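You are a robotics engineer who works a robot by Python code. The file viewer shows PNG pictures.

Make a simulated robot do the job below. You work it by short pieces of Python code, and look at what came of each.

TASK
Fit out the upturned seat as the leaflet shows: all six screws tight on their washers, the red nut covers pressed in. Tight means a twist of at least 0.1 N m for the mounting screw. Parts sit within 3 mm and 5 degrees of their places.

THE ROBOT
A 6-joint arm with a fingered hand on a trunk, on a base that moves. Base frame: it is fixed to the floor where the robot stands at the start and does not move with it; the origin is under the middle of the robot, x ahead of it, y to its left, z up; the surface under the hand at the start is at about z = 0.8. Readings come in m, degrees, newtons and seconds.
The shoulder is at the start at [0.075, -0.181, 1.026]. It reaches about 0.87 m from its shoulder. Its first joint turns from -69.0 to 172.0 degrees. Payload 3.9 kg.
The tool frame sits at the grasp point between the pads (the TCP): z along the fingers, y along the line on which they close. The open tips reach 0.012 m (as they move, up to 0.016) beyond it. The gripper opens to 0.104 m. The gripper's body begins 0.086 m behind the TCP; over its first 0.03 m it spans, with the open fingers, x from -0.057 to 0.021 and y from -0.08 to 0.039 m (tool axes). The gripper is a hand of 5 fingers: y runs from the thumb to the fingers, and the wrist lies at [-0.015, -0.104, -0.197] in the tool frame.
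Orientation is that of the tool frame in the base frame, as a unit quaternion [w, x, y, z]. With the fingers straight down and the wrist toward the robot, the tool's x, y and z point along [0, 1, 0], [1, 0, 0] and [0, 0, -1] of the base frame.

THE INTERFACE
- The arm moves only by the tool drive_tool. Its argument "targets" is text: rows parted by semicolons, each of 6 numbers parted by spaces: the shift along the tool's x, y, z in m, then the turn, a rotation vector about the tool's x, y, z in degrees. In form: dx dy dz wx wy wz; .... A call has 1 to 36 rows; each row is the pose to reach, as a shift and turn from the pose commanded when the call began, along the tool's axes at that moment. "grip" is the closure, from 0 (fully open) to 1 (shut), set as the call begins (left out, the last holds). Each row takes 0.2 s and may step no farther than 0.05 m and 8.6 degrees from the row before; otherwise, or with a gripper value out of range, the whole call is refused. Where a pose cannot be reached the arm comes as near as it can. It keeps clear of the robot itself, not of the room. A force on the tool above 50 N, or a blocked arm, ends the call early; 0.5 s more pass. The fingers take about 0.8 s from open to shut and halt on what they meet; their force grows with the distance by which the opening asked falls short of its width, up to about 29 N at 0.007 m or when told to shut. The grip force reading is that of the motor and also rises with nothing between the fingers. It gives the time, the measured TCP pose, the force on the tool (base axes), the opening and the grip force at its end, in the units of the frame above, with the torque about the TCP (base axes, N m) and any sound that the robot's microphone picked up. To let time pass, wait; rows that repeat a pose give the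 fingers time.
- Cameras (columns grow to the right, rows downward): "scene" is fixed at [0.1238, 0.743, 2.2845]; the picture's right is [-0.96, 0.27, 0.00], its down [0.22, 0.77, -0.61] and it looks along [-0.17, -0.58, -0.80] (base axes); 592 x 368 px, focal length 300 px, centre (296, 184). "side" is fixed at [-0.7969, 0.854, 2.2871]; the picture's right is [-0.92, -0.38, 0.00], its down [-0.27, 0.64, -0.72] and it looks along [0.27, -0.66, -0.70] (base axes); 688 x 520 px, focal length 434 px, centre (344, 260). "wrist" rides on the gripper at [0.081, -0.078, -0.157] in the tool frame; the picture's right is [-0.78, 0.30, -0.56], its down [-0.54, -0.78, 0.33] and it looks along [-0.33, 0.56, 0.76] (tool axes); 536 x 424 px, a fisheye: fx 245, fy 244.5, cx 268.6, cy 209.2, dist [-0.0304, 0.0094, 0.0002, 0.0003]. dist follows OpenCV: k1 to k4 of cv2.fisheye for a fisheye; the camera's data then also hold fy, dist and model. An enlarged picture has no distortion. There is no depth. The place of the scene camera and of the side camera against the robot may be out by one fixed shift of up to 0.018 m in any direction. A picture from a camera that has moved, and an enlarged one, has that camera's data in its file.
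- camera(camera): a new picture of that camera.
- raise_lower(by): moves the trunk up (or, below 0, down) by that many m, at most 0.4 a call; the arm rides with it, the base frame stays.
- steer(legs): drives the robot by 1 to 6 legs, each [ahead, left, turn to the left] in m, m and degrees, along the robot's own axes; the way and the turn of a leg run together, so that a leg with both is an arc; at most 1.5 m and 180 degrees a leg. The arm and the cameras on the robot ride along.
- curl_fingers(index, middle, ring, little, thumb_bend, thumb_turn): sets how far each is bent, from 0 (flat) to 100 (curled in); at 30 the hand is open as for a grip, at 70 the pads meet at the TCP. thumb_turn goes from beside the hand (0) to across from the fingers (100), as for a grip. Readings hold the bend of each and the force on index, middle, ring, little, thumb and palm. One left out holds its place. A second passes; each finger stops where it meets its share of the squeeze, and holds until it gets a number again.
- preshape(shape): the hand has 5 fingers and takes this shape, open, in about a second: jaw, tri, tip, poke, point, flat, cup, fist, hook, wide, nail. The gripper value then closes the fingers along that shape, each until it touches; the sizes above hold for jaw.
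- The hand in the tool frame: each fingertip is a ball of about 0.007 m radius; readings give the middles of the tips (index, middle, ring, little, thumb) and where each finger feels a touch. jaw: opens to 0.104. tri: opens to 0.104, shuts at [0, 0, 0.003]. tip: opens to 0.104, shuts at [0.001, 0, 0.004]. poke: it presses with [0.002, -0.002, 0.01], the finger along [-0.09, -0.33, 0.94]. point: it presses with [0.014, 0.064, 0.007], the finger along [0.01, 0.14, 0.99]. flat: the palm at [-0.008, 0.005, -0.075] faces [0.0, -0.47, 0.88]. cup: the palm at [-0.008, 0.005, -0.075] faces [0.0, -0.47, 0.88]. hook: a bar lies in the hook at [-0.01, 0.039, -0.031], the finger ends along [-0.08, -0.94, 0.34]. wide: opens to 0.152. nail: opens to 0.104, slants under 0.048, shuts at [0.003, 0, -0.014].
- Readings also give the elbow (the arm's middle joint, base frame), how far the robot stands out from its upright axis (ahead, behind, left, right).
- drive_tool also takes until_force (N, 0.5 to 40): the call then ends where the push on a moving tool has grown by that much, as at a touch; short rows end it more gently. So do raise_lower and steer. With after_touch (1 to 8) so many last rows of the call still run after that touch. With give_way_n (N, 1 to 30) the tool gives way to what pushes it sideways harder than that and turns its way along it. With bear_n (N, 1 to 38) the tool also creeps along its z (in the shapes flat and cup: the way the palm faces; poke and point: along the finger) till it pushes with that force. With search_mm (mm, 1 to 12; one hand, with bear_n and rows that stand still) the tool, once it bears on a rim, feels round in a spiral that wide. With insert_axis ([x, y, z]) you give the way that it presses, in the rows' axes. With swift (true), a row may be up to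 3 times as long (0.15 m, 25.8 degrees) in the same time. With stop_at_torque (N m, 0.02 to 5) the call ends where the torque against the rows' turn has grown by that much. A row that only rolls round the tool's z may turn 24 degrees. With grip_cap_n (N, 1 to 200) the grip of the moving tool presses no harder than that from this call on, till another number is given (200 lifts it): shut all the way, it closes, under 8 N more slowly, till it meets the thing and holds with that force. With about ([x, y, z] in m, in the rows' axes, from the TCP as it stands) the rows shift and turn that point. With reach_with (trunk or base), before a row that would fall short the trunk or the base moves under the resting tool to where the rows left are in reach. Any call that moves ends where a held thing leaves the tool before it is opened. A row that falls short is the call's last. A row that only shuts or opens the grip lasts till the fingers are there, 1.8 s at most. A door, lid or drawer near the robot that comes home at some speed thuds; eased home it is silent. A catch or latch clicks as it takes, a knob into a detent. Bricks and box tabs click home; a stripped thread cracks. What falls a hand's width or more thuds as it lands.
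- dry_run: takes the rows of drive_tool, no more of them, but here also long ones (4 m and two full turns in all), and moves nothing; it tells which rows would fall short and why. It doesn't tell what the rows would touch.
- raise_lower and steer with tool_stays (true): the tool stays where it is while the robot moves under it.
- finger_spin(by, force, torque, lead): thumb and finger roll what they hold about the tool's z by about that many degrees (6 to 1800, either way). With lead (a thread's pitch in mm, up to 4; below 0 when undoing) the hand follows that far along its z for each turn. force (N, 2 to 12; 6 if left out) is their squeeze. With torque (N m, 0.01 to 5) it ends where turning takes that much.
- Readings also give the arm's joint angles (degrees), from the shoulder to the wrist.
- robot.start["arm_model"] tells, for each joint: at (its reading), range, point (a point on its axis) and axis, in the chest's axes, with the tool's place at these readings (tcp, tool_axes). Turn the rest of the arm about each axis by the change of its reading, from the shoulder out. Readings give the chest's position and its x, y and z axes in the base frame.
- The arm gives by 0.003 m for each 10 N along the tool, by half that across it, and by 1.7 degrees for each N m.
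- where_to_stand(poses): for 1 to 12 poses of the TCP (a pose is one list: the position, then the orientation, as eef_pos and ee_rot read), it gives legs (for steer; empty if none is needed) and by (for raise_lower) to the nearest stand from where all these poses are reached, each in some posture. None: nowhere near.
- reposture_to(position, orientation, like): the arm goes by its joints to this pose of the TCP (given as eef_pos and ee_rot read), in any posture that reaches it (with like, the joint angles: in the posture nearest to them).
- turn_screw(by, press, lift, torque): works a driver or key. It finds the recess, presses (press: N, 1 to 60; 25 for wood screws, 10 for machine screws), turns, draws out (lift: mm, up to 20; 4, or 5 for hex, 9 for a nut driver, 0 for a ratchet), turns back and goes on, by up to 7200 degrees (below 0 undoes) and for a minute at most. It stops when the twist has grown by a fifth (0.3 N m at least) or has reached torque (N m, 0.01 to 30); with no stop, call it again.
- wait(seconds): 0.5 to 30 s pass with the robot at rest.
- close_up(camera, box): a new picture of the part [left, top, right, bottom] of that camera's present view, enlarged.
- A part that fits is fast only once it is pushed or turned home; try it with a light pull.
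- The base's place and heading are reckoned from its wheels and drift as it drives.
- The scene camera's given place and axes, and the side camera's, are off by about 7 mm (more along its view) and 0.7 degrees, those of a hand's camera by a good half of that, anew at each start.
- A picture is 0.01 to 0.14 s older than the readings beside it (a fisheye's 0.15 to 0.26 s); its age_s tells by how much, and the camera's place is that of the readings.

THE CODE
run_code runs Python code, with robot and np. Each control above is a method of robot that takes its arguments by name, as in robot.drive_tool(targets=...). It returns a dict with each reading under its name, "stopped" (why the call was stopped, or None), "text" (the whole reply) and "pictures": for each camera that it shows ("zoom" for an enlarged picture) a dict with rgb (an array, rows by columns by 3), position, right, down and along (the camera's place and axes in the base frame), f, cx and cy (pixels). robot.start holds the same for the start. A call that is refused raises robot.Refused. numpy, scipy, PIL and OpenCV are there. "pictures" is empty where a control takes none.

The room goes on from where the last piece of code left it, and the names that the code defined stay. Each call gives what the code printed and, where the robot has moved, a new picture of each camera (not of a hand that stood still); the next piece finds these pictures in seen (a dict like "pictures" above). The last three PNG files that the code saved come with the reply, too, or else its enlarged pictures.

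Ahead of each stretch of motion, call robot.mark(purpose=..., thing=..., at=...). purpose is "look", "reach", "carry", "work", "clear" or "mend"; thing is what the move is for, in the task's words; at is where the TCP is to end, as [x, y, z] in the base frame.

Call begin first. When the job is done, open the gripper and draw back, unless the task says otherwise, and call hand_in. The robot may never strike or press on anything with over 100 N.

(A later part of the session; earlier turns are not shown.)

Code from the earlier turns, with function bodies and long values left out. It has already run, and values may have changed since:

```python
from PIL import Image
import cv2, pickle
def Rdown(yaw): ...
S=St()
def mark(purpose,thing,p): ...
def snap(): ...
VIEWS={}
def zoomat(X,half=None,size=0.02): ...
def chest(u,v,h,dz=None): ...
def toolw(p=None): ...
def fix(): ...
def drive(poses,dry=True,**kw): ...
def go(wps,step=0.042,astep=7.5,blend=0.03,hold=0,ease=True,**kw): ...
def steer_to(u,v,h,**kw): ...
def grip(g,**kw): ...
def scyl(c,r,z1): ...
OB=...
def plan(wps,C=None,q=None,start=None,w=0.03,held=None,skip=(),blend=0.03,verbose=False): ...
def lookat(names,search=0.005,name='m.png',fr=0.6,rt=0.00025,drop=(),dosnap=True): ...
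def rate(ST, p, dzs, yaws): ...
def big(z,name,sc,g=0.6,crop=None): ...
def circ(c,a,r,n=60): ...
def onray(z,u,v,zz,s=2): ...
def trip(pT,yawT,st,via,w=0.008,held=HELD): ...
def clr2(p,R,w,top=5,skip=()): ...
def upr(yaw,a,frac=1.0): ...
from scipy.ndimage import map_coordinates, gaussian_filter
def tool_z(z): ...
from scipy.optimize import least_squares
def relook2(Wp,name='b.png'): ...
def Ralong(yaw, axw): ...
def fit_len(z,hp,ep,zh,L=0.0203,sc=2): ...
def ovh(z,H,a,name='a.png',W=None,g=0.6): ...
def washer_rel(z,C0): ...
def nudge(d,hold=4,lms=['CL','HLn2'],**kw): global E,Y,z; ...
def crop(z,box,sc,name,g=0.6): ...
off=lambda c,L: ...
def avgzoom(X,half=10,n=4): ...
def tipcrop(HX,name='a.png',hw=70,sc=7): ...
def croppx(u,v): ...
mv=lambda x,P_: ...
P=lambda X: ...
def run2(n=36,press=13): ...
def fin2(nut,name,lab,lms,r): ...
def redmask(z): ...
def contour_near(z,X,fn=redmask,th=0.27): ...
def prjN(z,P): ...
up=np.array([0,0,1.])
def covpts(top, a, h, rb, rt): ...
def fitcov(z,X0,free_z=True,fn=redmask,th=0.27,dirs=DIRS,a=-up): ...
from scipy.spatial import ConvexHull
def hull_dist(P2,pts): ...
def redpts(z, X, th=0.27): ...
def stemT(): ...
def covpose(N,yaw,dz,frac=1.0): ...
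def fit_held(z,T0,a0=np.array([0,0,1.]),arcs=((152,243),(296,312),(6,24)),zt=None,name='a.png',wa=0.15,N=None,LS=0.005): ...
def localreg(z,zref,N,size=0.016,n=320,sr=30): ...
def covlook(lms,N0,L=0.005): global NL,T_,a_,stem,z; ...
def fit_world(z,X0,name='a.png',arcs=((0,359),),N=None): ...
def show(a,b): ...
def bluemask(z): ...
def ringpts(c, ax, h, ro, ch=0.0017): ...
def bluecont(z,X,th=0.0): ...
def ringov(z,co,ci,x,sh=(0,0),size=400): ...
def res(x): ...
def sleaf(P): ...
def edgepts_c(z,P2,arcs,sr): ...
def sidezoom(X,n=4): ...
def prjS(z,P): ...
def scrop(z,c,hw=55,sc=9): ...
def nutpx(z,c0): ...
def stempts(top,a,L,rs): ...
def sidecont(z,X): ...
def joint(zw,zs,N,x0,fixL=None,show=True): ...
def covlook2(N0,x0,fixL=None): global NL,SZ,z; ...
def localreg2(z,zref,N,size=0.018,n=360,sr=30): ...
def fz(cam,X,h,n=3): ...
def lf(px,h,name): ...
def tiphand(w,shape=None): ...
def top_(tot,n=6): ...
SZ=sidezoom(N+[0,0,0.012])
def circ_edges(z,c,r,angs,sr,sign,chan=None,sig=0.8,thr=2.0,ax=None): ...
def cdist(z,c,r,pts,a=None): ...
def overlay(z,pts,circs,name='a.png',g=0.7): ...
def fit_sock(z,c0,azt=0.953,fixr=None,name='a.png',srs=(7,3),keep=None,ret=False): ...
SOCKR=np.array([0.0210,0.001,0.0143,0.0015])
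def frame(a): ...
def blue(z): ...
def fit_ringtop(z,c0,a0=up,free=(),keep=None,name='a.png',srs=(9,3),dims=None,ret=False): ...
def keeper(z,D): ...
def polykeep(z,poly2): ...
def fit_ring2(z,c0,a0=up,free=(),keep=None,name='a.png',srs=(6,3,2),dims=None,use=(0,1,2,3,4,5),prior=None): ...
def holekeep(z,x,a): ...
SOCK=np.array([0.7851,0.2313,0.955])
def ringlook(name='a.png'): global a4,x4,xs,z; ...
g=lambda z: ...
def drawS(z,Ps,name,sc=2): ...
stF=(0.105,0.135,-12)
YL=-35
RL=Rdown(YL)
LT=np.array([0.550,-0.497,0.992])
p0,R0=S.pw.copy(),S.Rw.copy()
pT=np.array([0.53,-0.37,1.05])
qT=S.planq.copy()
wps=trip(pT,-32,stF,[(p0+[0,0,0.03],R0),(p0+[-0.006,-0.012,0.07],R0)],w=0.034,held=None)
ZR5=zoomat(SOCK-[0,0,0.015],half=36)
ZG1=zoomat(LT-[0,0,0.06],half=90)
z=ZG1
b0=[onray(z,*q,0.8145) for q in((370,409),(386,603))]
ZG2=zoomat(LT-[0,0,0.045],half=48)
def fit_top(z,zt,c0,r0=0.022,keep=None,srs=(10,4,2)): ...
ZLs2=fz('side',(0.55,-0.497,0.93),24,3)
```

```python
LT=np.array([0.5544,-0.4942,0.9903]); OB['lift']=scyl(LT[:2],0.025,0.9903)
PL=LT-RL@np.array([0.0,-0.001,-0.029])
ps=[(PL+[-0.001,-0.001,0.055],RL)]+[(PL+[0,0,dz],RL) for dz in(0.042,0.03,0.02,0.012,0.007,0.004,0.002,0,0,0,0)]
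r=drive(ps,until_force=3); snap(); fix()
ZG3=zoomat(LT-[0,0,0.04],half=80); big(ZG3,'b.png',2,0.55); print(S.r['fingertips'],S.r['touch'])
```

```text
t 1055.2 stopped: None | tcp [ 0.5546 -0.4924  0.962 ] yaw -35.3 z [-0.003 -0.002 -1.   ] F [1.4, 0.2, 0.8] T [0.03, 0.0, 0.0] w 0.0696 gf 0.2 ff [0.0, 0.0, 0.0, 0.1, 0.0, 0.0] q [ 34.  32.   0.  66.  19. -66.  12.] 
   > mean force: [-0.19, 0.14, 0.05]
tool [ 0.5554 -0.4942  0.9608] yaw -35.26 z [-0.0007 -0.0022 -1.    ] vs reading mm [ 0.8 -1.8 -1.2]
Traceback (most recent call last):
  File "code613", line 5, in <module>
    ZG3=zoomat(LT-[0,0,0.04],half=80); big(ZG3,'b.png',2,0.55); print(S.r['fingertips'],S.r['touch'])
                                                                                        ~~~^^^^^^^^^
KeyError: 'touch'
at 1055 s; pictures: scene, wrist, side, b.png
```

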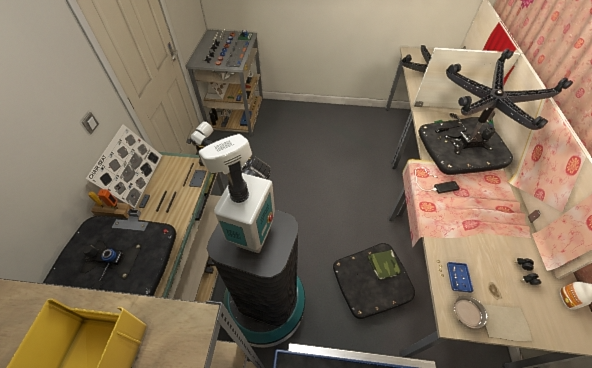

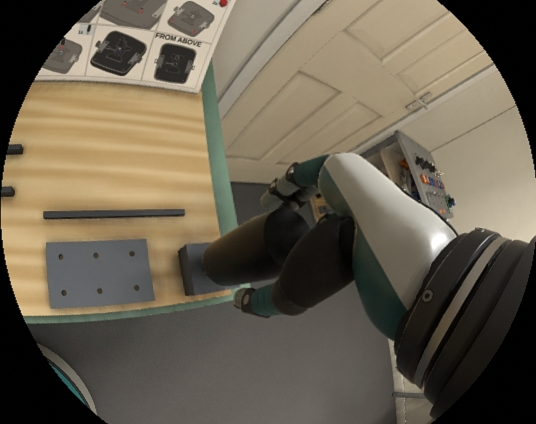

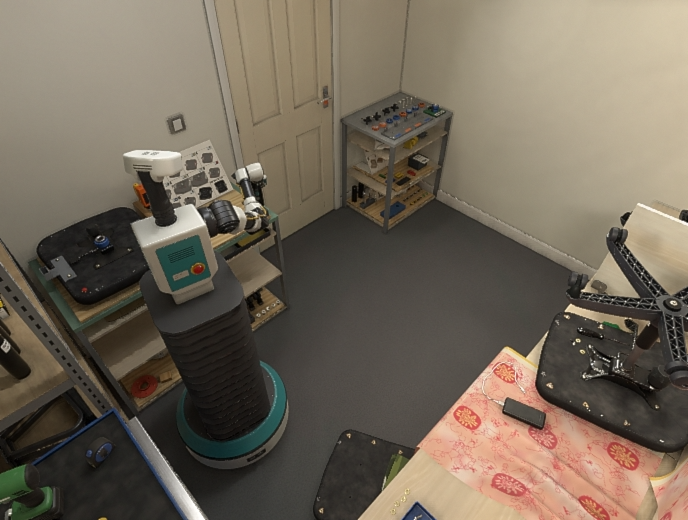

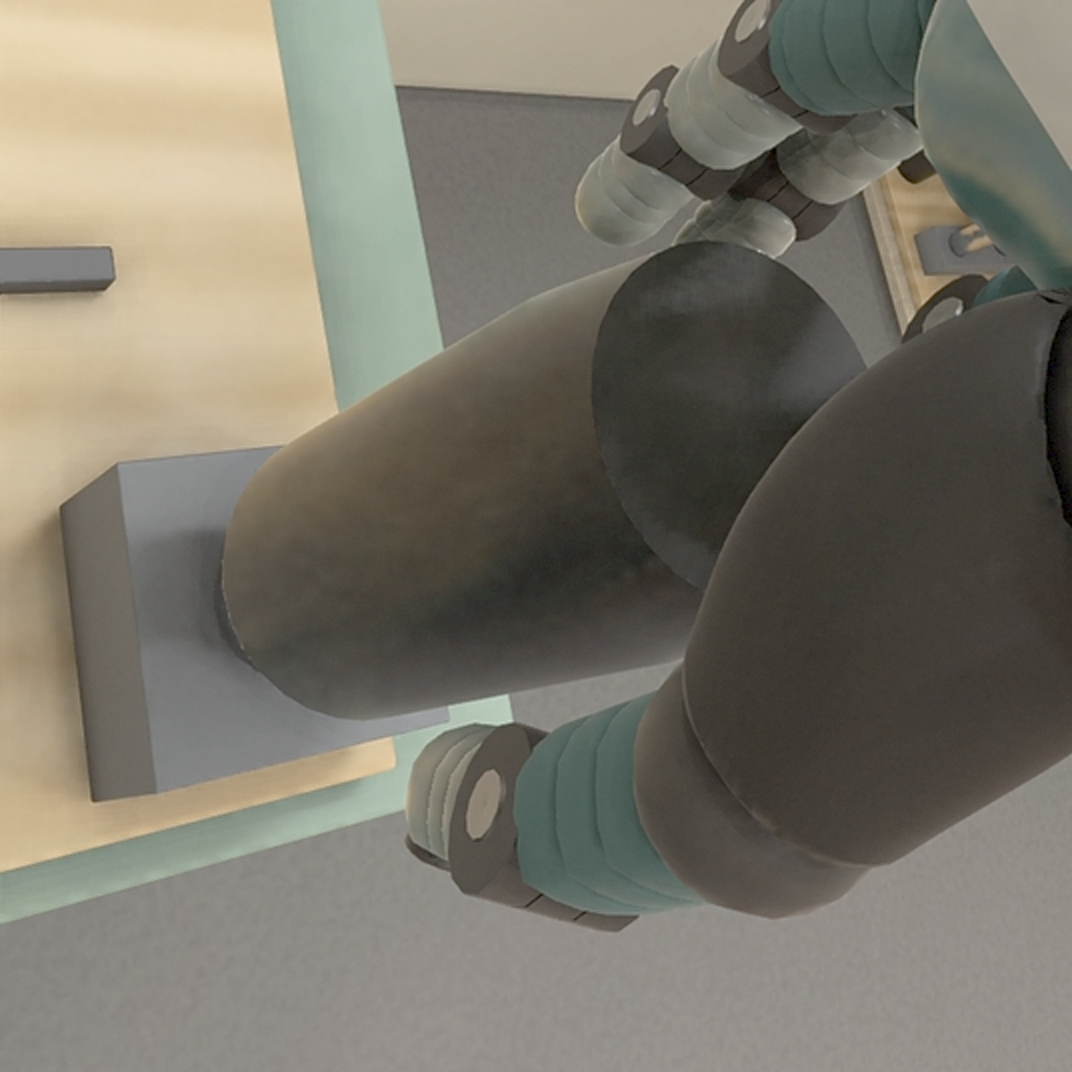

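```python
def hull_edges(z,P2,sr,n=150,thr=1.5,chan=None):
    im=z['rgb'].astype('f4'); ims=[gaussian_filter(im[...,k],0.8) for k in range(3)]
    H=P2[ConvexHull(P2).vertices]; H=np.vstack([H,H[:1]]); L=np.r_[0,np.cumsum(np.linalg.norm(np.diff(H,axis=0),axis=1))]
    at=lambda s:np.c_[np.interp(s%L[-1],L,H[:,0]),np.interp(s%L[-1],L,H[:,1])]; s=np.linspace(0,L[-1],n,endpoint=False); q=at(s); t=at(s+3)-at(s-3); nn=np.c_[t[:,1],-t[:,0]]; nn/=np.linalg.norm(nn,axis=1)[:,None]
    ts=np.arange(-sr,sr+.01,.25); out=[]
    for q_,n_ in zip(q,nn):
        g=np.linalg.norm([np.gradient(map_coordinates(i_,(q_+ts[:,None]*n_).T[::-1],order=1))*4 for i_ in ims],axis=0); k=g.argmax()
        if g[k]>thr and 1<k<len(ts)-2: w=np.clip(g[max(0,k-5):k+6]-g[k]*0.5,0,None); out.append(q_+n_*(ts[max(0,k-5):k+6]@w/w.sum()))
    return np.array(out)
LD=np.array([0.022,0.030,0.025,0.100])
def liftpts(c,a,d): return np.vstack([circ(c-a*s,a,r,96) for s,r in((0,d[0]),(d[1],d[2]),(d[3],d[2]))])
def fit_lift(z,c0,a0=up,free=(2,3,4),keep=None,srs=(8,4,2),name='a.png',dims=None):
    x=np.r_[c0,a0[:2]/a0[2],LD if dims is None else dims]; idx=[0,1]+list(free)
    ax=lambda x:np.r_[x[3:5],1.]/np.linalg.norm(np.r_[x[3:5],1.])
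    for sr in srs:
        a=ax(x); E1=circ_edges(z,x[:3],x[5],np.arange(0,360,3),sr,0,thr=1.0,ax=frame(a)); E2=hull_edges(z,prjN(z,liftpts(x[:3],a,x[5:])),sr)
        if keep is not None: E1,E2=E1[keep(E1)],E2[keep(E2)]
        def f(y):
            xx=x.copy(); xx[idx]=y; a=ax(xx); return np.r_[cdist(z,xx[:3],xx[5],E1,a),hull_dist(prjN(z,liftpts(xx[:3],a,xx[5:])),E2)]
        s=least_squares(f,x[idx],x_scale=np.array([1e-3]*3+[0.01]*2+[1e-3]*4)[idx],loss='cauchy',f_scale=0.4); x[idx]=s.x
    a=ax(x); p_,R_=toolw(VIEWS[z['view']])
    print('lift top',(x[:3]*1000).round(2),'axis',a.round(4),'dims',(x[5:]*1000).round(2),'med',np.median(np.abs(s.fun)).round(2),len(E1),len(E2),'tool',(R_.T@(x[:3]-p_)*1000).round(2),(R_.T@a).round(4))
    if name: overlay(z,[E1,E2],[(circ(x[:3]-a*s_,a,r_,36),(255,0,0)) for s_,r_ in((0,x[5]),(x[6],x[7]),(x[8],x[7]))],name,0.55)
    return x,a
xl,al=fit_lift(ZG2,LT,free=(2,3,4,5,6,8),name=None); xl,al=fit_lift(ZG2,LT,free=(2,5,6,8),name=None)
TH2=polykeep(ZG3,[(400,800),(420,730),(550,720),(650,690),(680,650),(720,540),(800,420),(900,335),(1071,280),(1071,1071),(400,1071)])
x3,a3=fit_lift(ZG3,LT,free=(2,3,4,5,6,8),keep=keeper(ZG3,TH2),name=None); x3,a3=fit_lift(ZG3,LT,free=(2,5,6,8),keep=keeper(ZG3,TH2))
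```

```text
lift top [ 554.55 -494.57  989.72] axis [0.0004 0.0002 1.    ] dims [ 22.    25.01  25.   104.67] med 0.17 111 148 tool [ 4.97  0.71 37.66] [-0.0021  0.0016 -1.    ]
lift top [ 554.54 -494.57  989.73] axis [0. 0. 1.] dims [ 22.    25.05  25.   104.64] med 0.18 111 148 tool [ 4.97  0.7  37.65] [-0.0026  0.0014 -1.    ]
lift top [ 554.27 -495.53  990.41] axis [0.0005 0.0029 1.    ] dims [ 21.92  23.83  25.   105.06] med 0.14 71 111 tool [ -1.76  -0.13 -29.6 ] [ 0.0004 -0.0005 -1.    ]
lift top [ 554.24 -495.74  990.21] axis [0. 0. 1.] dims [ 22.02  23.17  25.   104.7 ] med 0.15 72 111 tool [ -1.95  -0.03 -29.39] [-0.0022  0.0008 -1.    ]
at 1055 s; pictures: a.png
```

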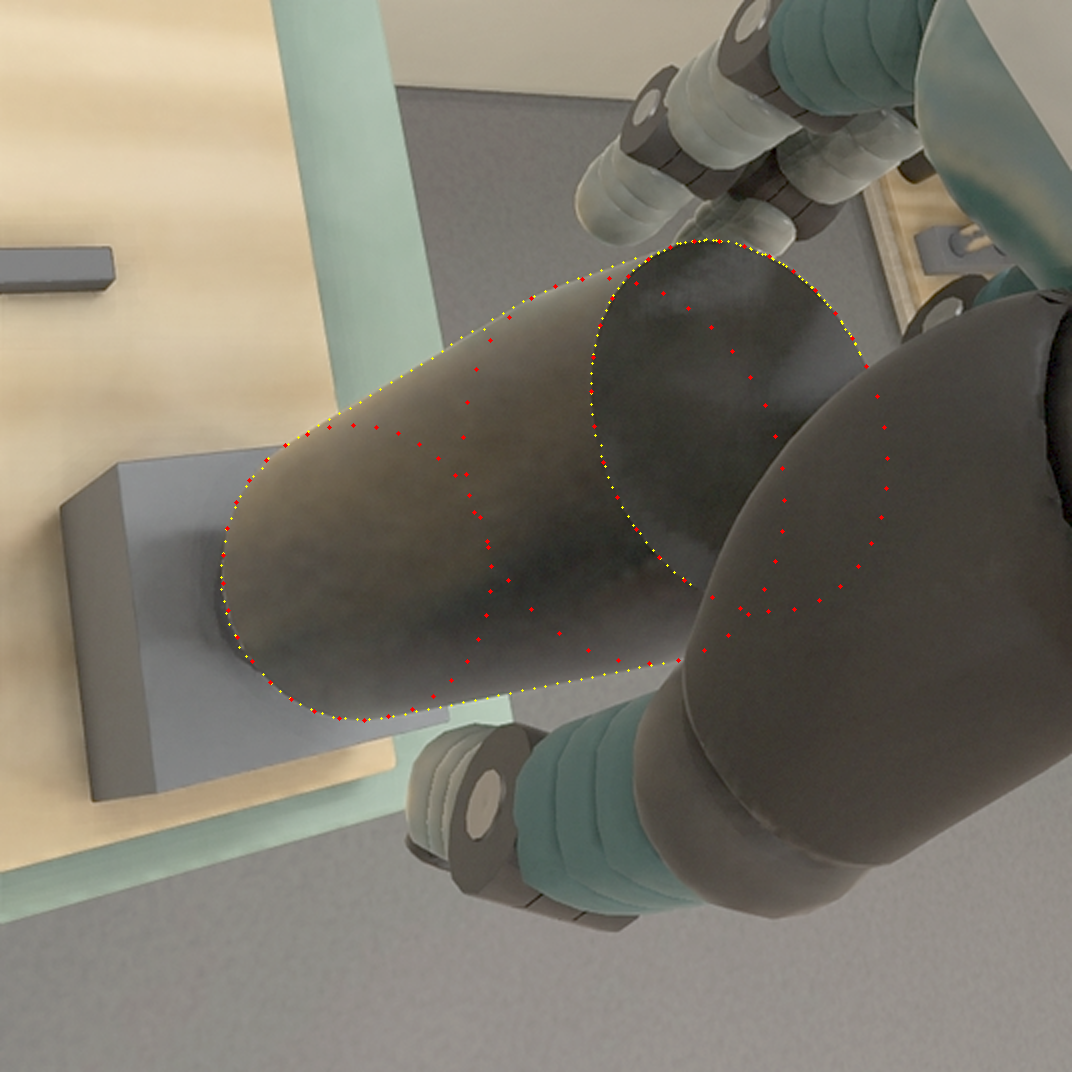

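```python
LD=np.array([0.022,0.025,0.025,0.1048])
p=S.pw+S.Rw@np.array([-0.0016,0.0011,0]); R0=S.Rw.copy()
drive([(p,R0)]*2,dry=False)
r=drive([(p,R0)],dry=False,grip=1.0,grip_cap_n=200); print(r['fingertips'])
snap(); fix(); ZG4=zoomat(LT-[0,0,0.04],half=80)
TH2=polykeep(ZG4,[(410,800),(440,670),(560,650),(650,660),(680,630),(720,530),(800,410),(900,325),(1071,270),(1071,1071),(410,1071)])
x4,a4=fit_lift(ZG4,x3[:3],free=(2,3,4),keep=keeper(ZG4,TH2))
```

```text
t 1055.8 stopped: None | tcp [ 0.5561 -0.4956  0.9622] yaw -35.4 z [-0.    -0.003 -1.   ] F [0.7, 0.0, -0.1] T [0.01, 0.02, 0.01] w 0.0696 gf 0.0 ff [0.1, 0.0, 0.1, 0.0, 0.0, 0.0] q [ 34.  32.   0.  66.  19. -66.  11.] 
t 1057.3 stopped: None | tcp [ 0.5559 -0.4955  0.9619] yaw -35.3 z [-0.003 -0.002 -1.   ] F [-0.6, -0.5, 0.4] T [0.0, 0.01, -0.03] w 0.0413 gf 28.6 ff [8.2, 7.2, 0.0, 0.0, 15.1, 0.1] q [ 34.  32.   0.  66.  19. -66.  11.] 
   > mean force: [0.07, -0.11, -0.03]
   > touch: [[0.0085, 0.0228, 0.0048], [-0.0064, 0.0218, 0.004], -, -, [0.0013, -0.0267, 0.0034]]
[[0.0091, 0.0255, 0.0038], [-0.0092, 0.0259, 0.0048], [-0.0243, -0.0068, -0.057], [-0.0366, -0.0083, -0.0643], [0.0005, -0.0324, 0.0023]]
tool [ 0.5558 -0.4963  0.9611] yaw -35.22 z [-0.     -0.0018 -1.    ] vs reading mm [-0.1 -0.8 -0.8]
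lift top [ 552.8  -493.78  990.49] axis [-0.008   0.0075  0.9999] dims [ 22.   25.   25.  104.8] med 0.16 68 91 tool [  0.29  -3.92 -29.42] [ 0.     -0.0099 -1.    ]
at 1057 s; pictures: scene, wrist, side, a.png
```

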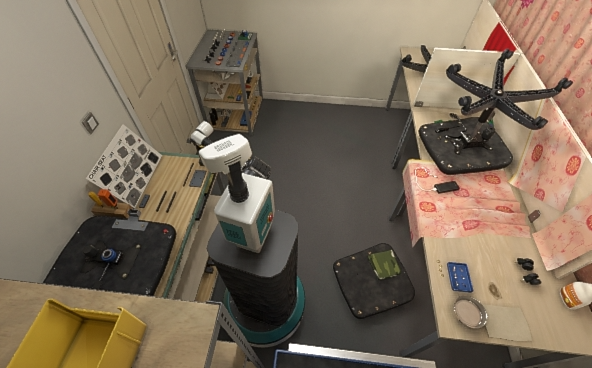

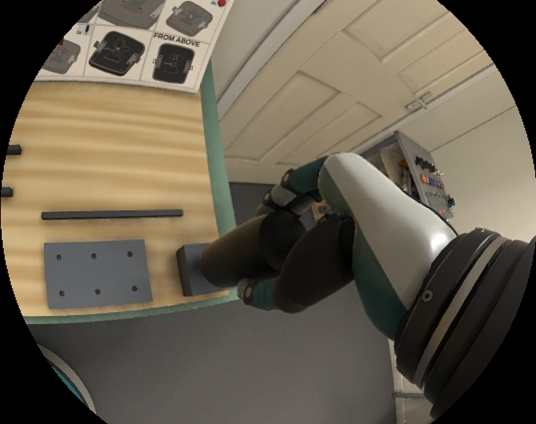

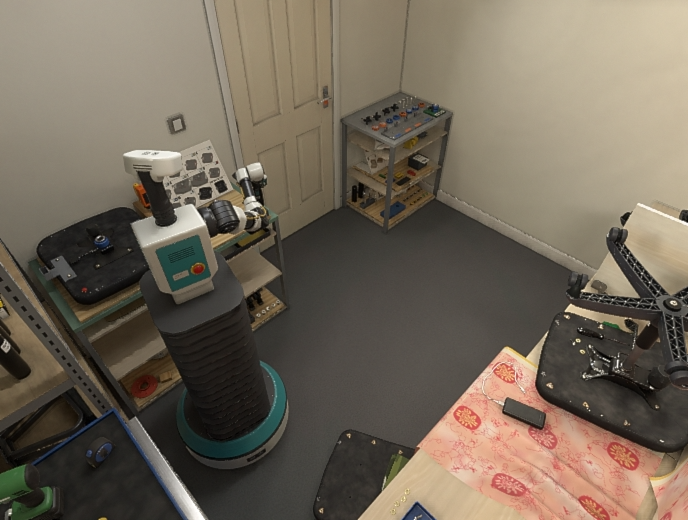

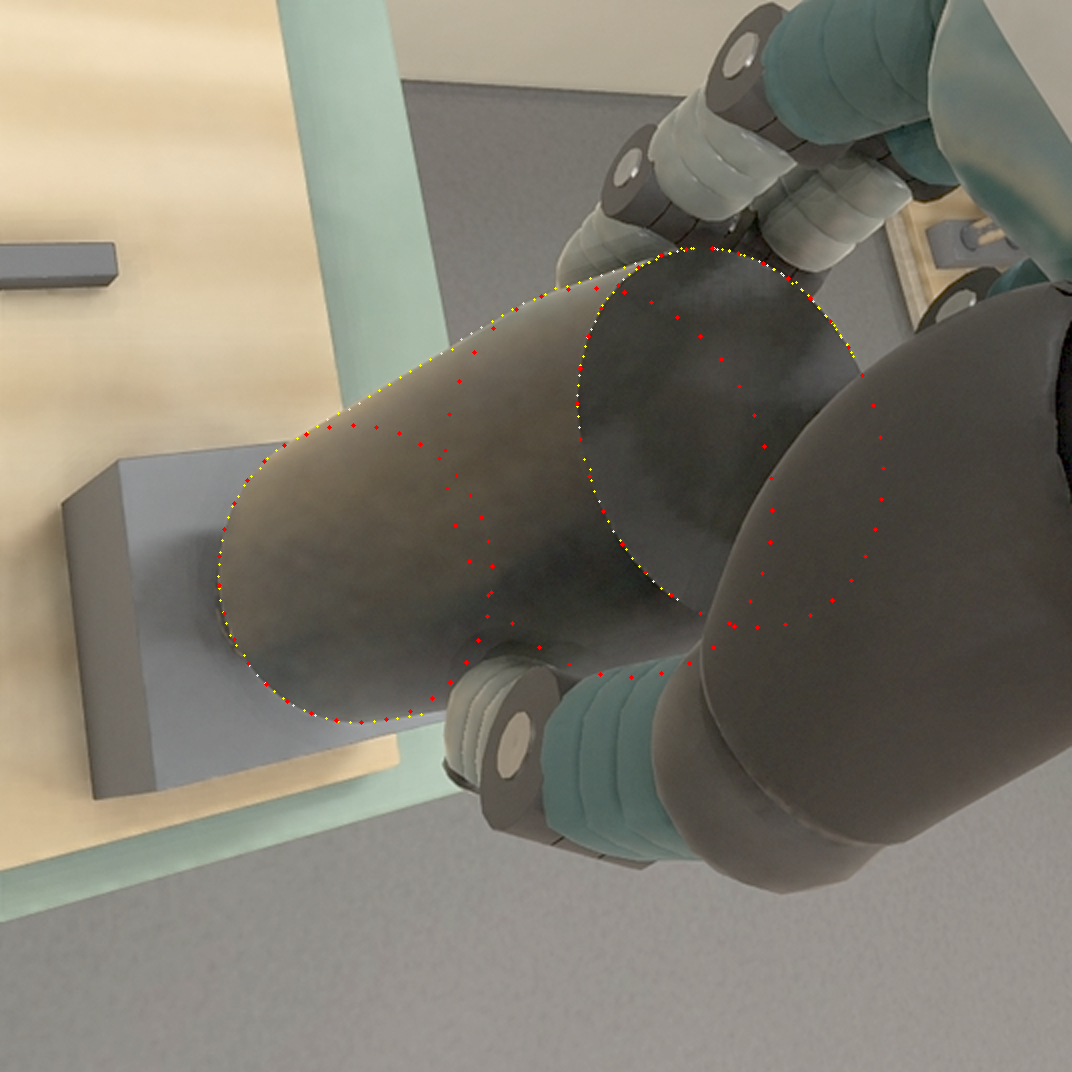

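```python
mark('carry','gas lift',SOCK+[0,0,0.11])
p=S.pw.copy(); R0=S.Rw.copy()
ps=[(p+[-0.008*dz,0.007*dz,dz],R0) for dz in(0.002,0.005,0.01,0.016,0.023,0.031,0.04,0.049,0.056,0.06,0.06,0.06,0.06)]
r=drive(ps,until_force=18); print(r['fingertips'])
snap(); fix(); ZG5=zoomat(S.pw-[0,0,0.02],half=80)
x5,a5=fit_lift(ZG5,S.pw+S.Rw@np.array([0.0003,-0.0039,-0.0294]),free=(2,3,4),keep=keeper(ZG5,TH2))
ZG6=zoomat(x5[:3]-a5*0.15,half=26); big(ZG6,'b.png',2,0.6)
```

```text
t 1060.8 stopped: None | tcp [ 0.5545 -0.4958  1.0221] yaw -35.4 z [ 0.004  0.001 -1.   ] F [-0.6, -0.3, -3.6] T [-0.01, 0.0, 0.0] w 0.0352 gf 28.4 ff [14.9, 13.4, 0.0, 0.0, 28.2, 0.0] q [ 36.  34.   0.  73.  21. -75.  13.] 
   > mean force: [0.35, 0.25, -5.22]
   > touch: [[0.0084, 0.0217, 0.0034], [-0.0076, 0.0204, 0.004], -, -, [0.0006, -0.0265, 0.0032]]
[[0.0091, 0.0255, 0.0038], [-0.0093, 0.0247, 0.0034], [-0.0247, -0.0036, -0.066], [-0.037, -0.0047, -0.0699], [0.0, -0.031, 0.0033]]
tool [ 0.555  -0.4962  1.0218] yaw -35.35 z [ 0.0045  0.0028 -1.    ] vs reading mm [ 0.5 -0.4 -0.2]
lift top [ 553.8  -494.24 1051.06] axis [-0.0029  0.0149  0.9999] dims [ 22.   25.   25.  104.8] med 0.18 66 89 tool [  1.04  -2.03 -29.22] [ 0.0153 -0.0089 -0.9998]
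at 1061 s; pictures: scene, wrist, side, a.png, b.png
```

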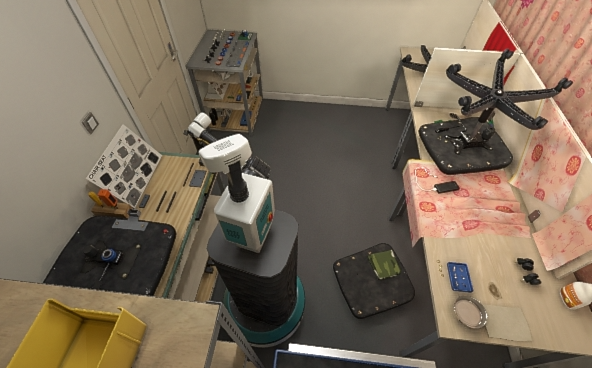

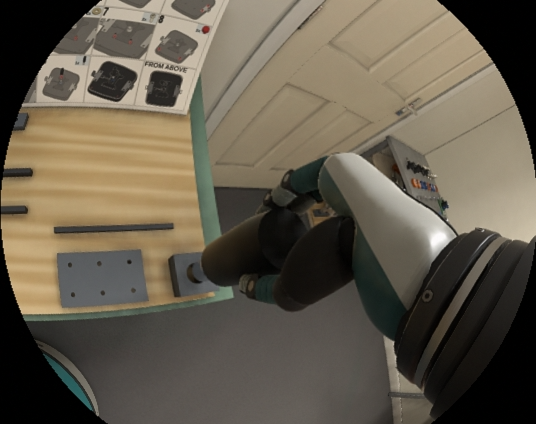

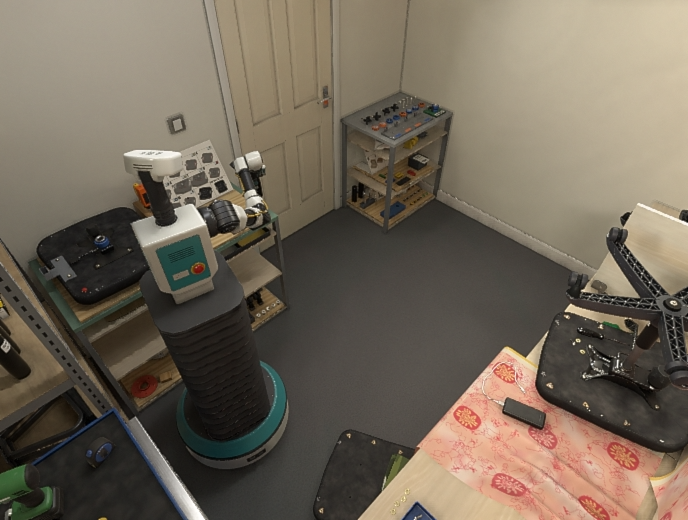

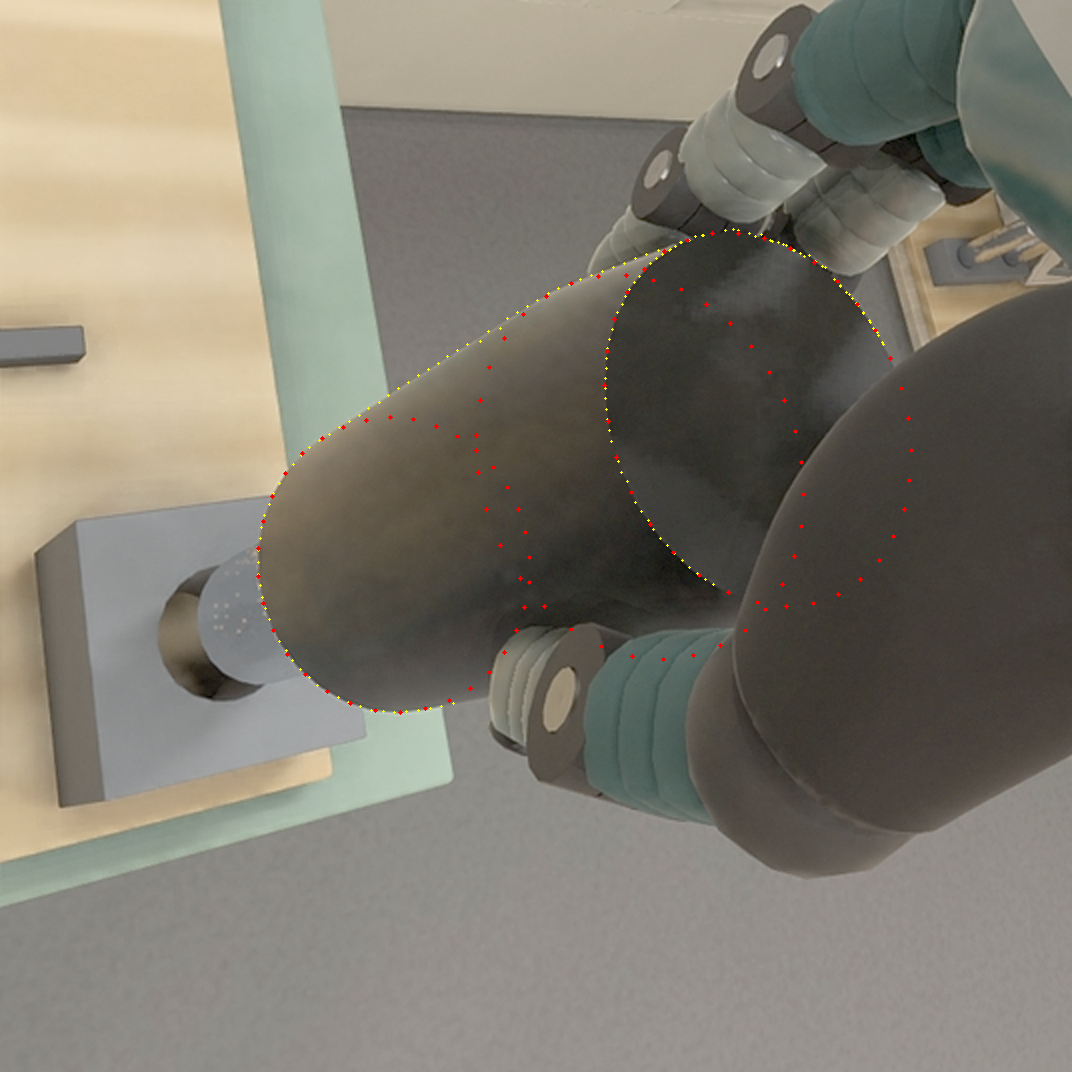

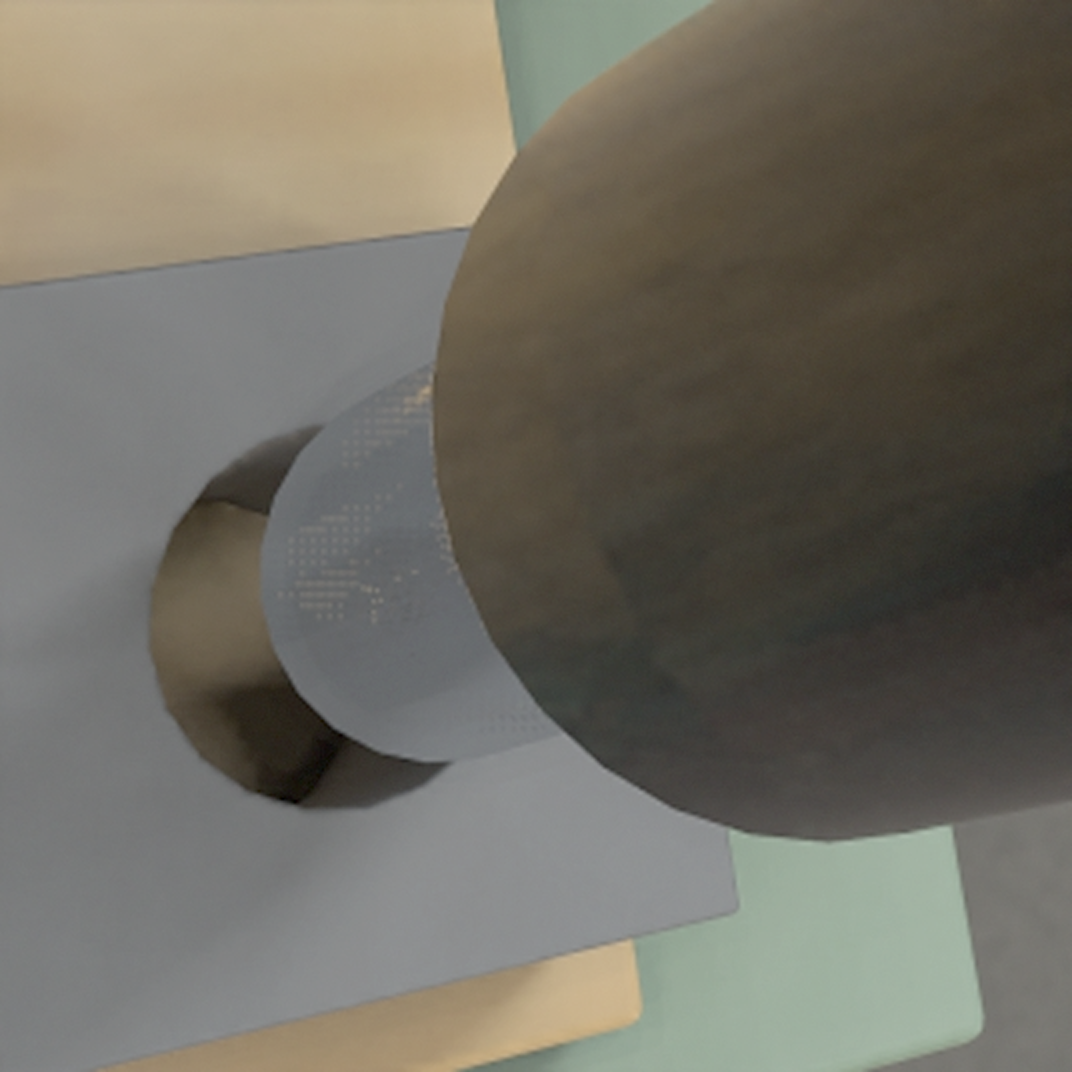

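```python
OB.pop('lift')
HLf=[((0,-0.002,z_),r_) for z_,r_ in((0.02,0.025),(0.05,0.025),(0.075,0.025),(0.105,0.015),(0.133,0.014))]
ST=np.array([(0.05,0.09,38),(0.04,0.10,38),(0.05,0.12,36),(0.06,0.08,40),(0.04,0.12,36)]); print(rate(ST,np.r_[SOCK[:2],1.055],(0,0.07),[0,15,30,45]).round())
stG=(0.045,0.10,38); YG=22; pT=np.array([0.745,0.185,1.122])
p0,R0=S.pw.copy(),S.Rw.copy()
wps=trip(pT,YG-3,stG,[(p0+[0.002,0.003,0.03],R0)],w=0.022,held=HLf); qT=S.planq.copy()
PG0=SOCK+[0,0,0.146]
print(plan([(PG0+[0,0,0.016],Rdown(YG)),(PG0+[0,0,-0.04],Rdown(YG))],C=chest(*stG),q=qT,start=(pT,Rdown(YG-3)),w=0.022,held=HLf,skip=('sock','ring','mbox')))
```

```text
[[28. 30. 30. 29.]
 [30. 31. 31. 30.]
 [28. 29. 29. 28.]
 [27. 28. 28. 27.]
 [29. 31. 31. 30.]]
[ 0.616 -0.35   1.122] -31 n 7 margin 19 err 0.0001 elbow_z 1.13 maxdq 5 det -34..-28 q [ 46.  16.   0.  85.   4. -96.  13.]
    liftbase 0.036(held@0), table 0.076(held@0), rail2 0.183(held@6), rail 0.204(held@6)
   steer tubeR 0.043(held@7), ring 0.048(held@11), sock 0.048(held@11), mbox 0.061(held@11)
n 5 margin 22 err 0.0001 elbow_z 1.14 maxdq 10 det -38..-34 q [ 52.  11.   0.  61.   1. -78.  10.]
    lever 0.017(held@4), seat 0.020(held@4), knob 0.033(held@4), table 0.099(held@4)
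at 1061 s; pictures: none, as the robot has not moved
```

```python
go(wps,step=0.034,blend=0.03)
steer_to(*stG)
lookat(['HML2','HMR2','HLn2','HLf2','HRn2','HRf2'],search=0.010); print(S.r['fingertips'])
ZG7=zoomat(S.pw-[0,0,0.03],half=85)
x5,a5=fit_lift(ZG7,S.pw+S.Rw@np.array([0.001,-0.002,-0.0292]),a0=S.Rw@np.array([0.0153,-0.0089,-1]),free=(2,3,4),keep=keeper(ZG7,TH2))
```

```text
t 1062.8 stopped: None | tcp [ 0.6147 -0.3472  1.1236] yaw -30.8 z [-0.003  0.    -1.   ] F [0.2, 0.0, -5.3] T [-0.01, 0.01, 0.05] w 0.0352 gf 29.1 ff [15.0, 13.3, 0.0, 0.1, 27.8, 0.0] q [ 46.  16.   0.  86.   4. -97.  13.] 
   > touch: [[0.0081, 0.022, 0.0031], [-0.0083, 0.0205, 0.0034], -, -, [-0.0004, -0.0268, 0.0025]]
t 1065.4 stopped: None | tcp [0.7453 0.1857 1.1231] yaw 19.3 z [-0.002 -0.004 -1.   ] F [-0.1, -0.1, -4.8] T [-0.01, -0.03, 0.0] w 0.0343 gf 28.7 ff [14.5, 14.7, 0.0, 0.0, 27.2, 0.1] q [ 46.  16.   0.  86.   4. -97.  13.] 
   > touch: [[0.0092, 0.0217, 0.0039], [-0.0072, 0.0224, 0.0039], -, -, [0.0014, -0.0273, 0.003]]
base [ 0.0422  0.1037 38.4535]
HML2 [-1.7  3.3] r4.34 f0.85 | HMR2 [-0.8  3.1] r4.35 f1.00 | HLn2 [-1.8  2.1] r4.36 f0.40 | HLf2 [-2.   4.5] r4.33 f0.93 | HRn2 [-0.1  3.6] r4.33 f0.99 | 
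used ['HML2', 'HMR2', 'HLf2', 'HRn2'] | cmd [0.7453 0.1857 1.1231]
dc [0.23 6.82 2.73 4.01 7.19 2.93] sd [0.36 0.31 0.59 0.72 0.65 0.86] rms mm 0.05 tips [2.  0.8 0.9] T [ 1.3 -2.6  0.  -0.  -0.  11.9]
 view 365 dv [-0.01  0.04  0.01 -2.73 -0.18 -0.41] rms 0.05 4
tool [0.7457 0.1822 1.1219] yaw 18.96 z [-0.0001 -0.0018 -1.    ] vs reading mm [-0.4 -1.  -1.1]
[[0.0091, 0.0255, 0.0038], [-0.0077, 0.0251, 0.0042], [-0.0247, -0.0036, -0.066], [-0.037, -0.0047, -0.0699], [0.0, -0.031, 0.0033]]
lift top [ 743.7   182.8  1150.72] axis [-0.0024 -0.0048  1.    ] dims [ 22.   25.   25.  104.8] med 0.17 66 83 tool [  1.14  -1.76 -28.84] [-0.0054 -0.0045 -1.    ]
at 1065 s; pictures: scene, wrist, side, m.png, a.png
```

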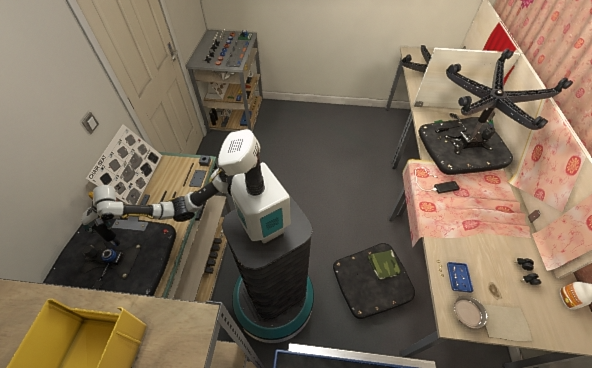

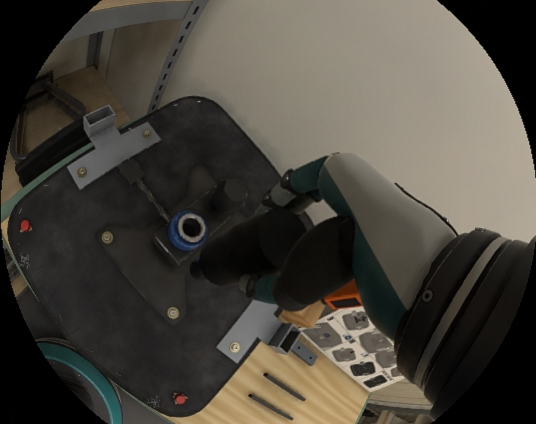

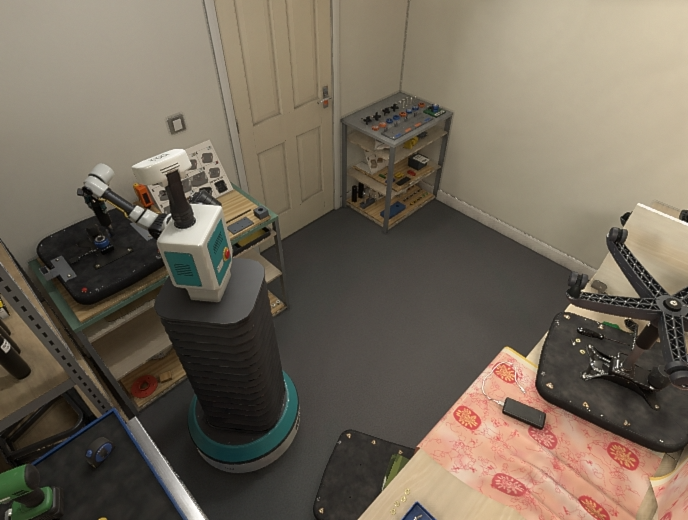

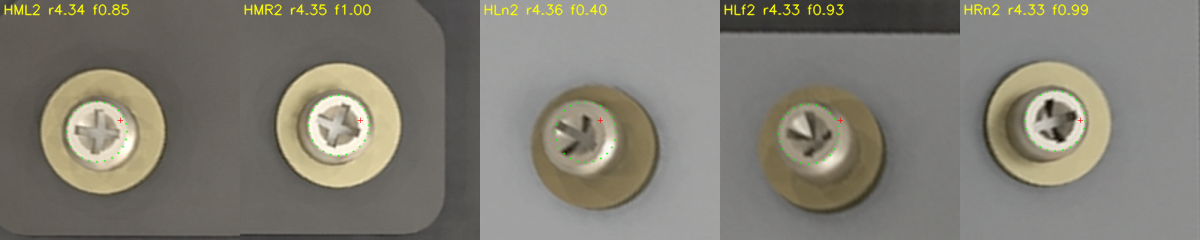

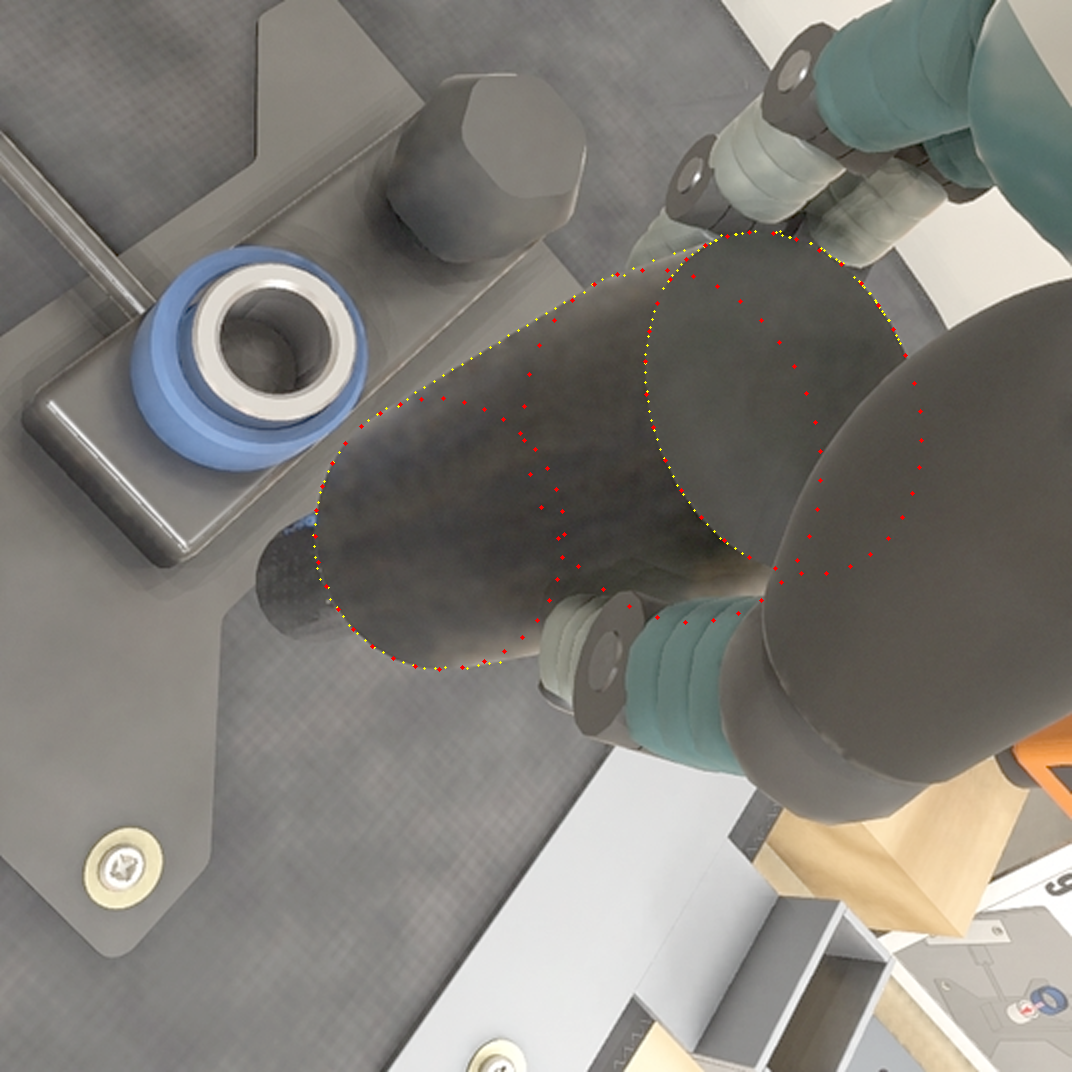

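```python
ZS2=zoomat(SOCK,half=22); xs=fit_sock(ZS2,SOCK,0.955,fixr=SOCKR,srs=(6,3),name=None)
LL=0.1755; TT=S.Rw.T@(x5[:3]-S.pw); AT=S.Rw.T@a5; TIP=TT-AT*LL; print(TIP*1000)
RG=upr(YG,-AT,1.0); print(RG@AT)
PGs=np.r_[xs[:2],0.955]-RG@TIP
go([(PGs+[-0.003,-0.004,0.019],RG),(PGs+[0,0,0.006],RG)],step=0.016,astep=2,blend=0.006,hold=5)
def liftlook():
    global x5,a5,ZG8,ZT_,SZ
    lookat(['HML2','HMR2','HLn2','HLf2','HRn2']); z=zoomat(S.pw-[0,0,0.03],half=85)
    x5,a5=fit_lift(z,S.pw+S.Rw@TT,a0=S.Rw@AT,free=(2,3,4),keep=keeper(z,TH2),name=None); ZG8=z
    print('tip - socket',((x5[:3]-a5*LL-SOCK)*1000).round(2))
    ZT_=avg=zoomat(SOCK+[0,0,0.004],half=22); overlay(ZT_,[],[(circ(x5[:3]-a5*LL,a5,0.013,40),(255,0,0)),(circ(SOCK,up,0.020,50),(0,255,255)),(circ(SOCK,up,0.0158,50),(0,255,255))],'a.png',0.6)
    SZ=fz('side',SOCK+[0,0,0.015],11,4); Image.fromarray(cv2.resize(g(SZ),None,fx=2,fy=2,interpolation=cv2.INTER_CUBIC)).save('b.png')
liftlook()
```

```text
sock [785.04 231.2   20.97   1.    14.35   1.5 ] med 0.09 [51, 51, 51, 51]
[  2.0929  -0.9744 146.6516]
[-0. -0.  1.]
t 1068.5 stopped: None | tcp [0.7886 0.2304 1.1083] yaw 21.6 z [-0.002 -0.004 -1.   ] F [0.5, 0.1, -5.1] T [-0.03, 0.01, 0.0] w 0.0342 gf 29.1 ff [15.1, 14.7, 0.1, 0.0, 28.4, 0.1] q [ 55.  12.   0.  67.   1. -85.   9.] 
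   > mean force: [-0.04, -0.06, -5.17]
   > touch: [[0.0092, 0.0221, 0.0041], [-0.0066, 0.0206, 0.0033], -, -, [0.0014, -0.0271, 0.0031]]
HML2 [ 3.  -3.4] r4.35 f0.90 | HMR2 [ 1.9 -3.7] r4.37 f1.00 | HLn2 [ 3.9 -3.4] r4.33 f0.75 | HLf2 [ 4.1 -4.3] r4.32 f0.96 | HRn2 [ 1.1 -3.9] r4.34 f1.00 | 
used ['HML2', 'HMR2', 'HLn2', 'HLf2', 'HRn2'] | cmd [0.787  0.2306 1.1077]
dc [0.23 6.82 2.75 3.98 7.2  2.98] sd [0.36 0.31 0.59 0.72 0.65 0.85] rms mm 0.05 tips [2.  0.8 0.9] T [ 0.9 -3.4 -0.  -0.   0.  15.9]
 view 366 dv [-0.76  1.37 -0.45  0.2   1.17  3.28] rms 0.07 5
tool [0.7868 0.2335 1.1076] yaw 21.93 z [-0.0034 -0.0025 -1.    ] vs reading mm [-0.4  0.7 -0.7]
lift top [ 784.63  234.88 1136.41] axis [0.0019 0.0016 1.    ] dims [ 22.   25.   25.  104.8] med 0.2 68 86 tool [  2.03  -1.67 -28.82] [-0.0003 -0.0017 -1.    ]
tip - socket [-0.8   3.3   5.91]
at 1069 s; pictures: scene, wrist, side, m.png, a.png, b.png
```

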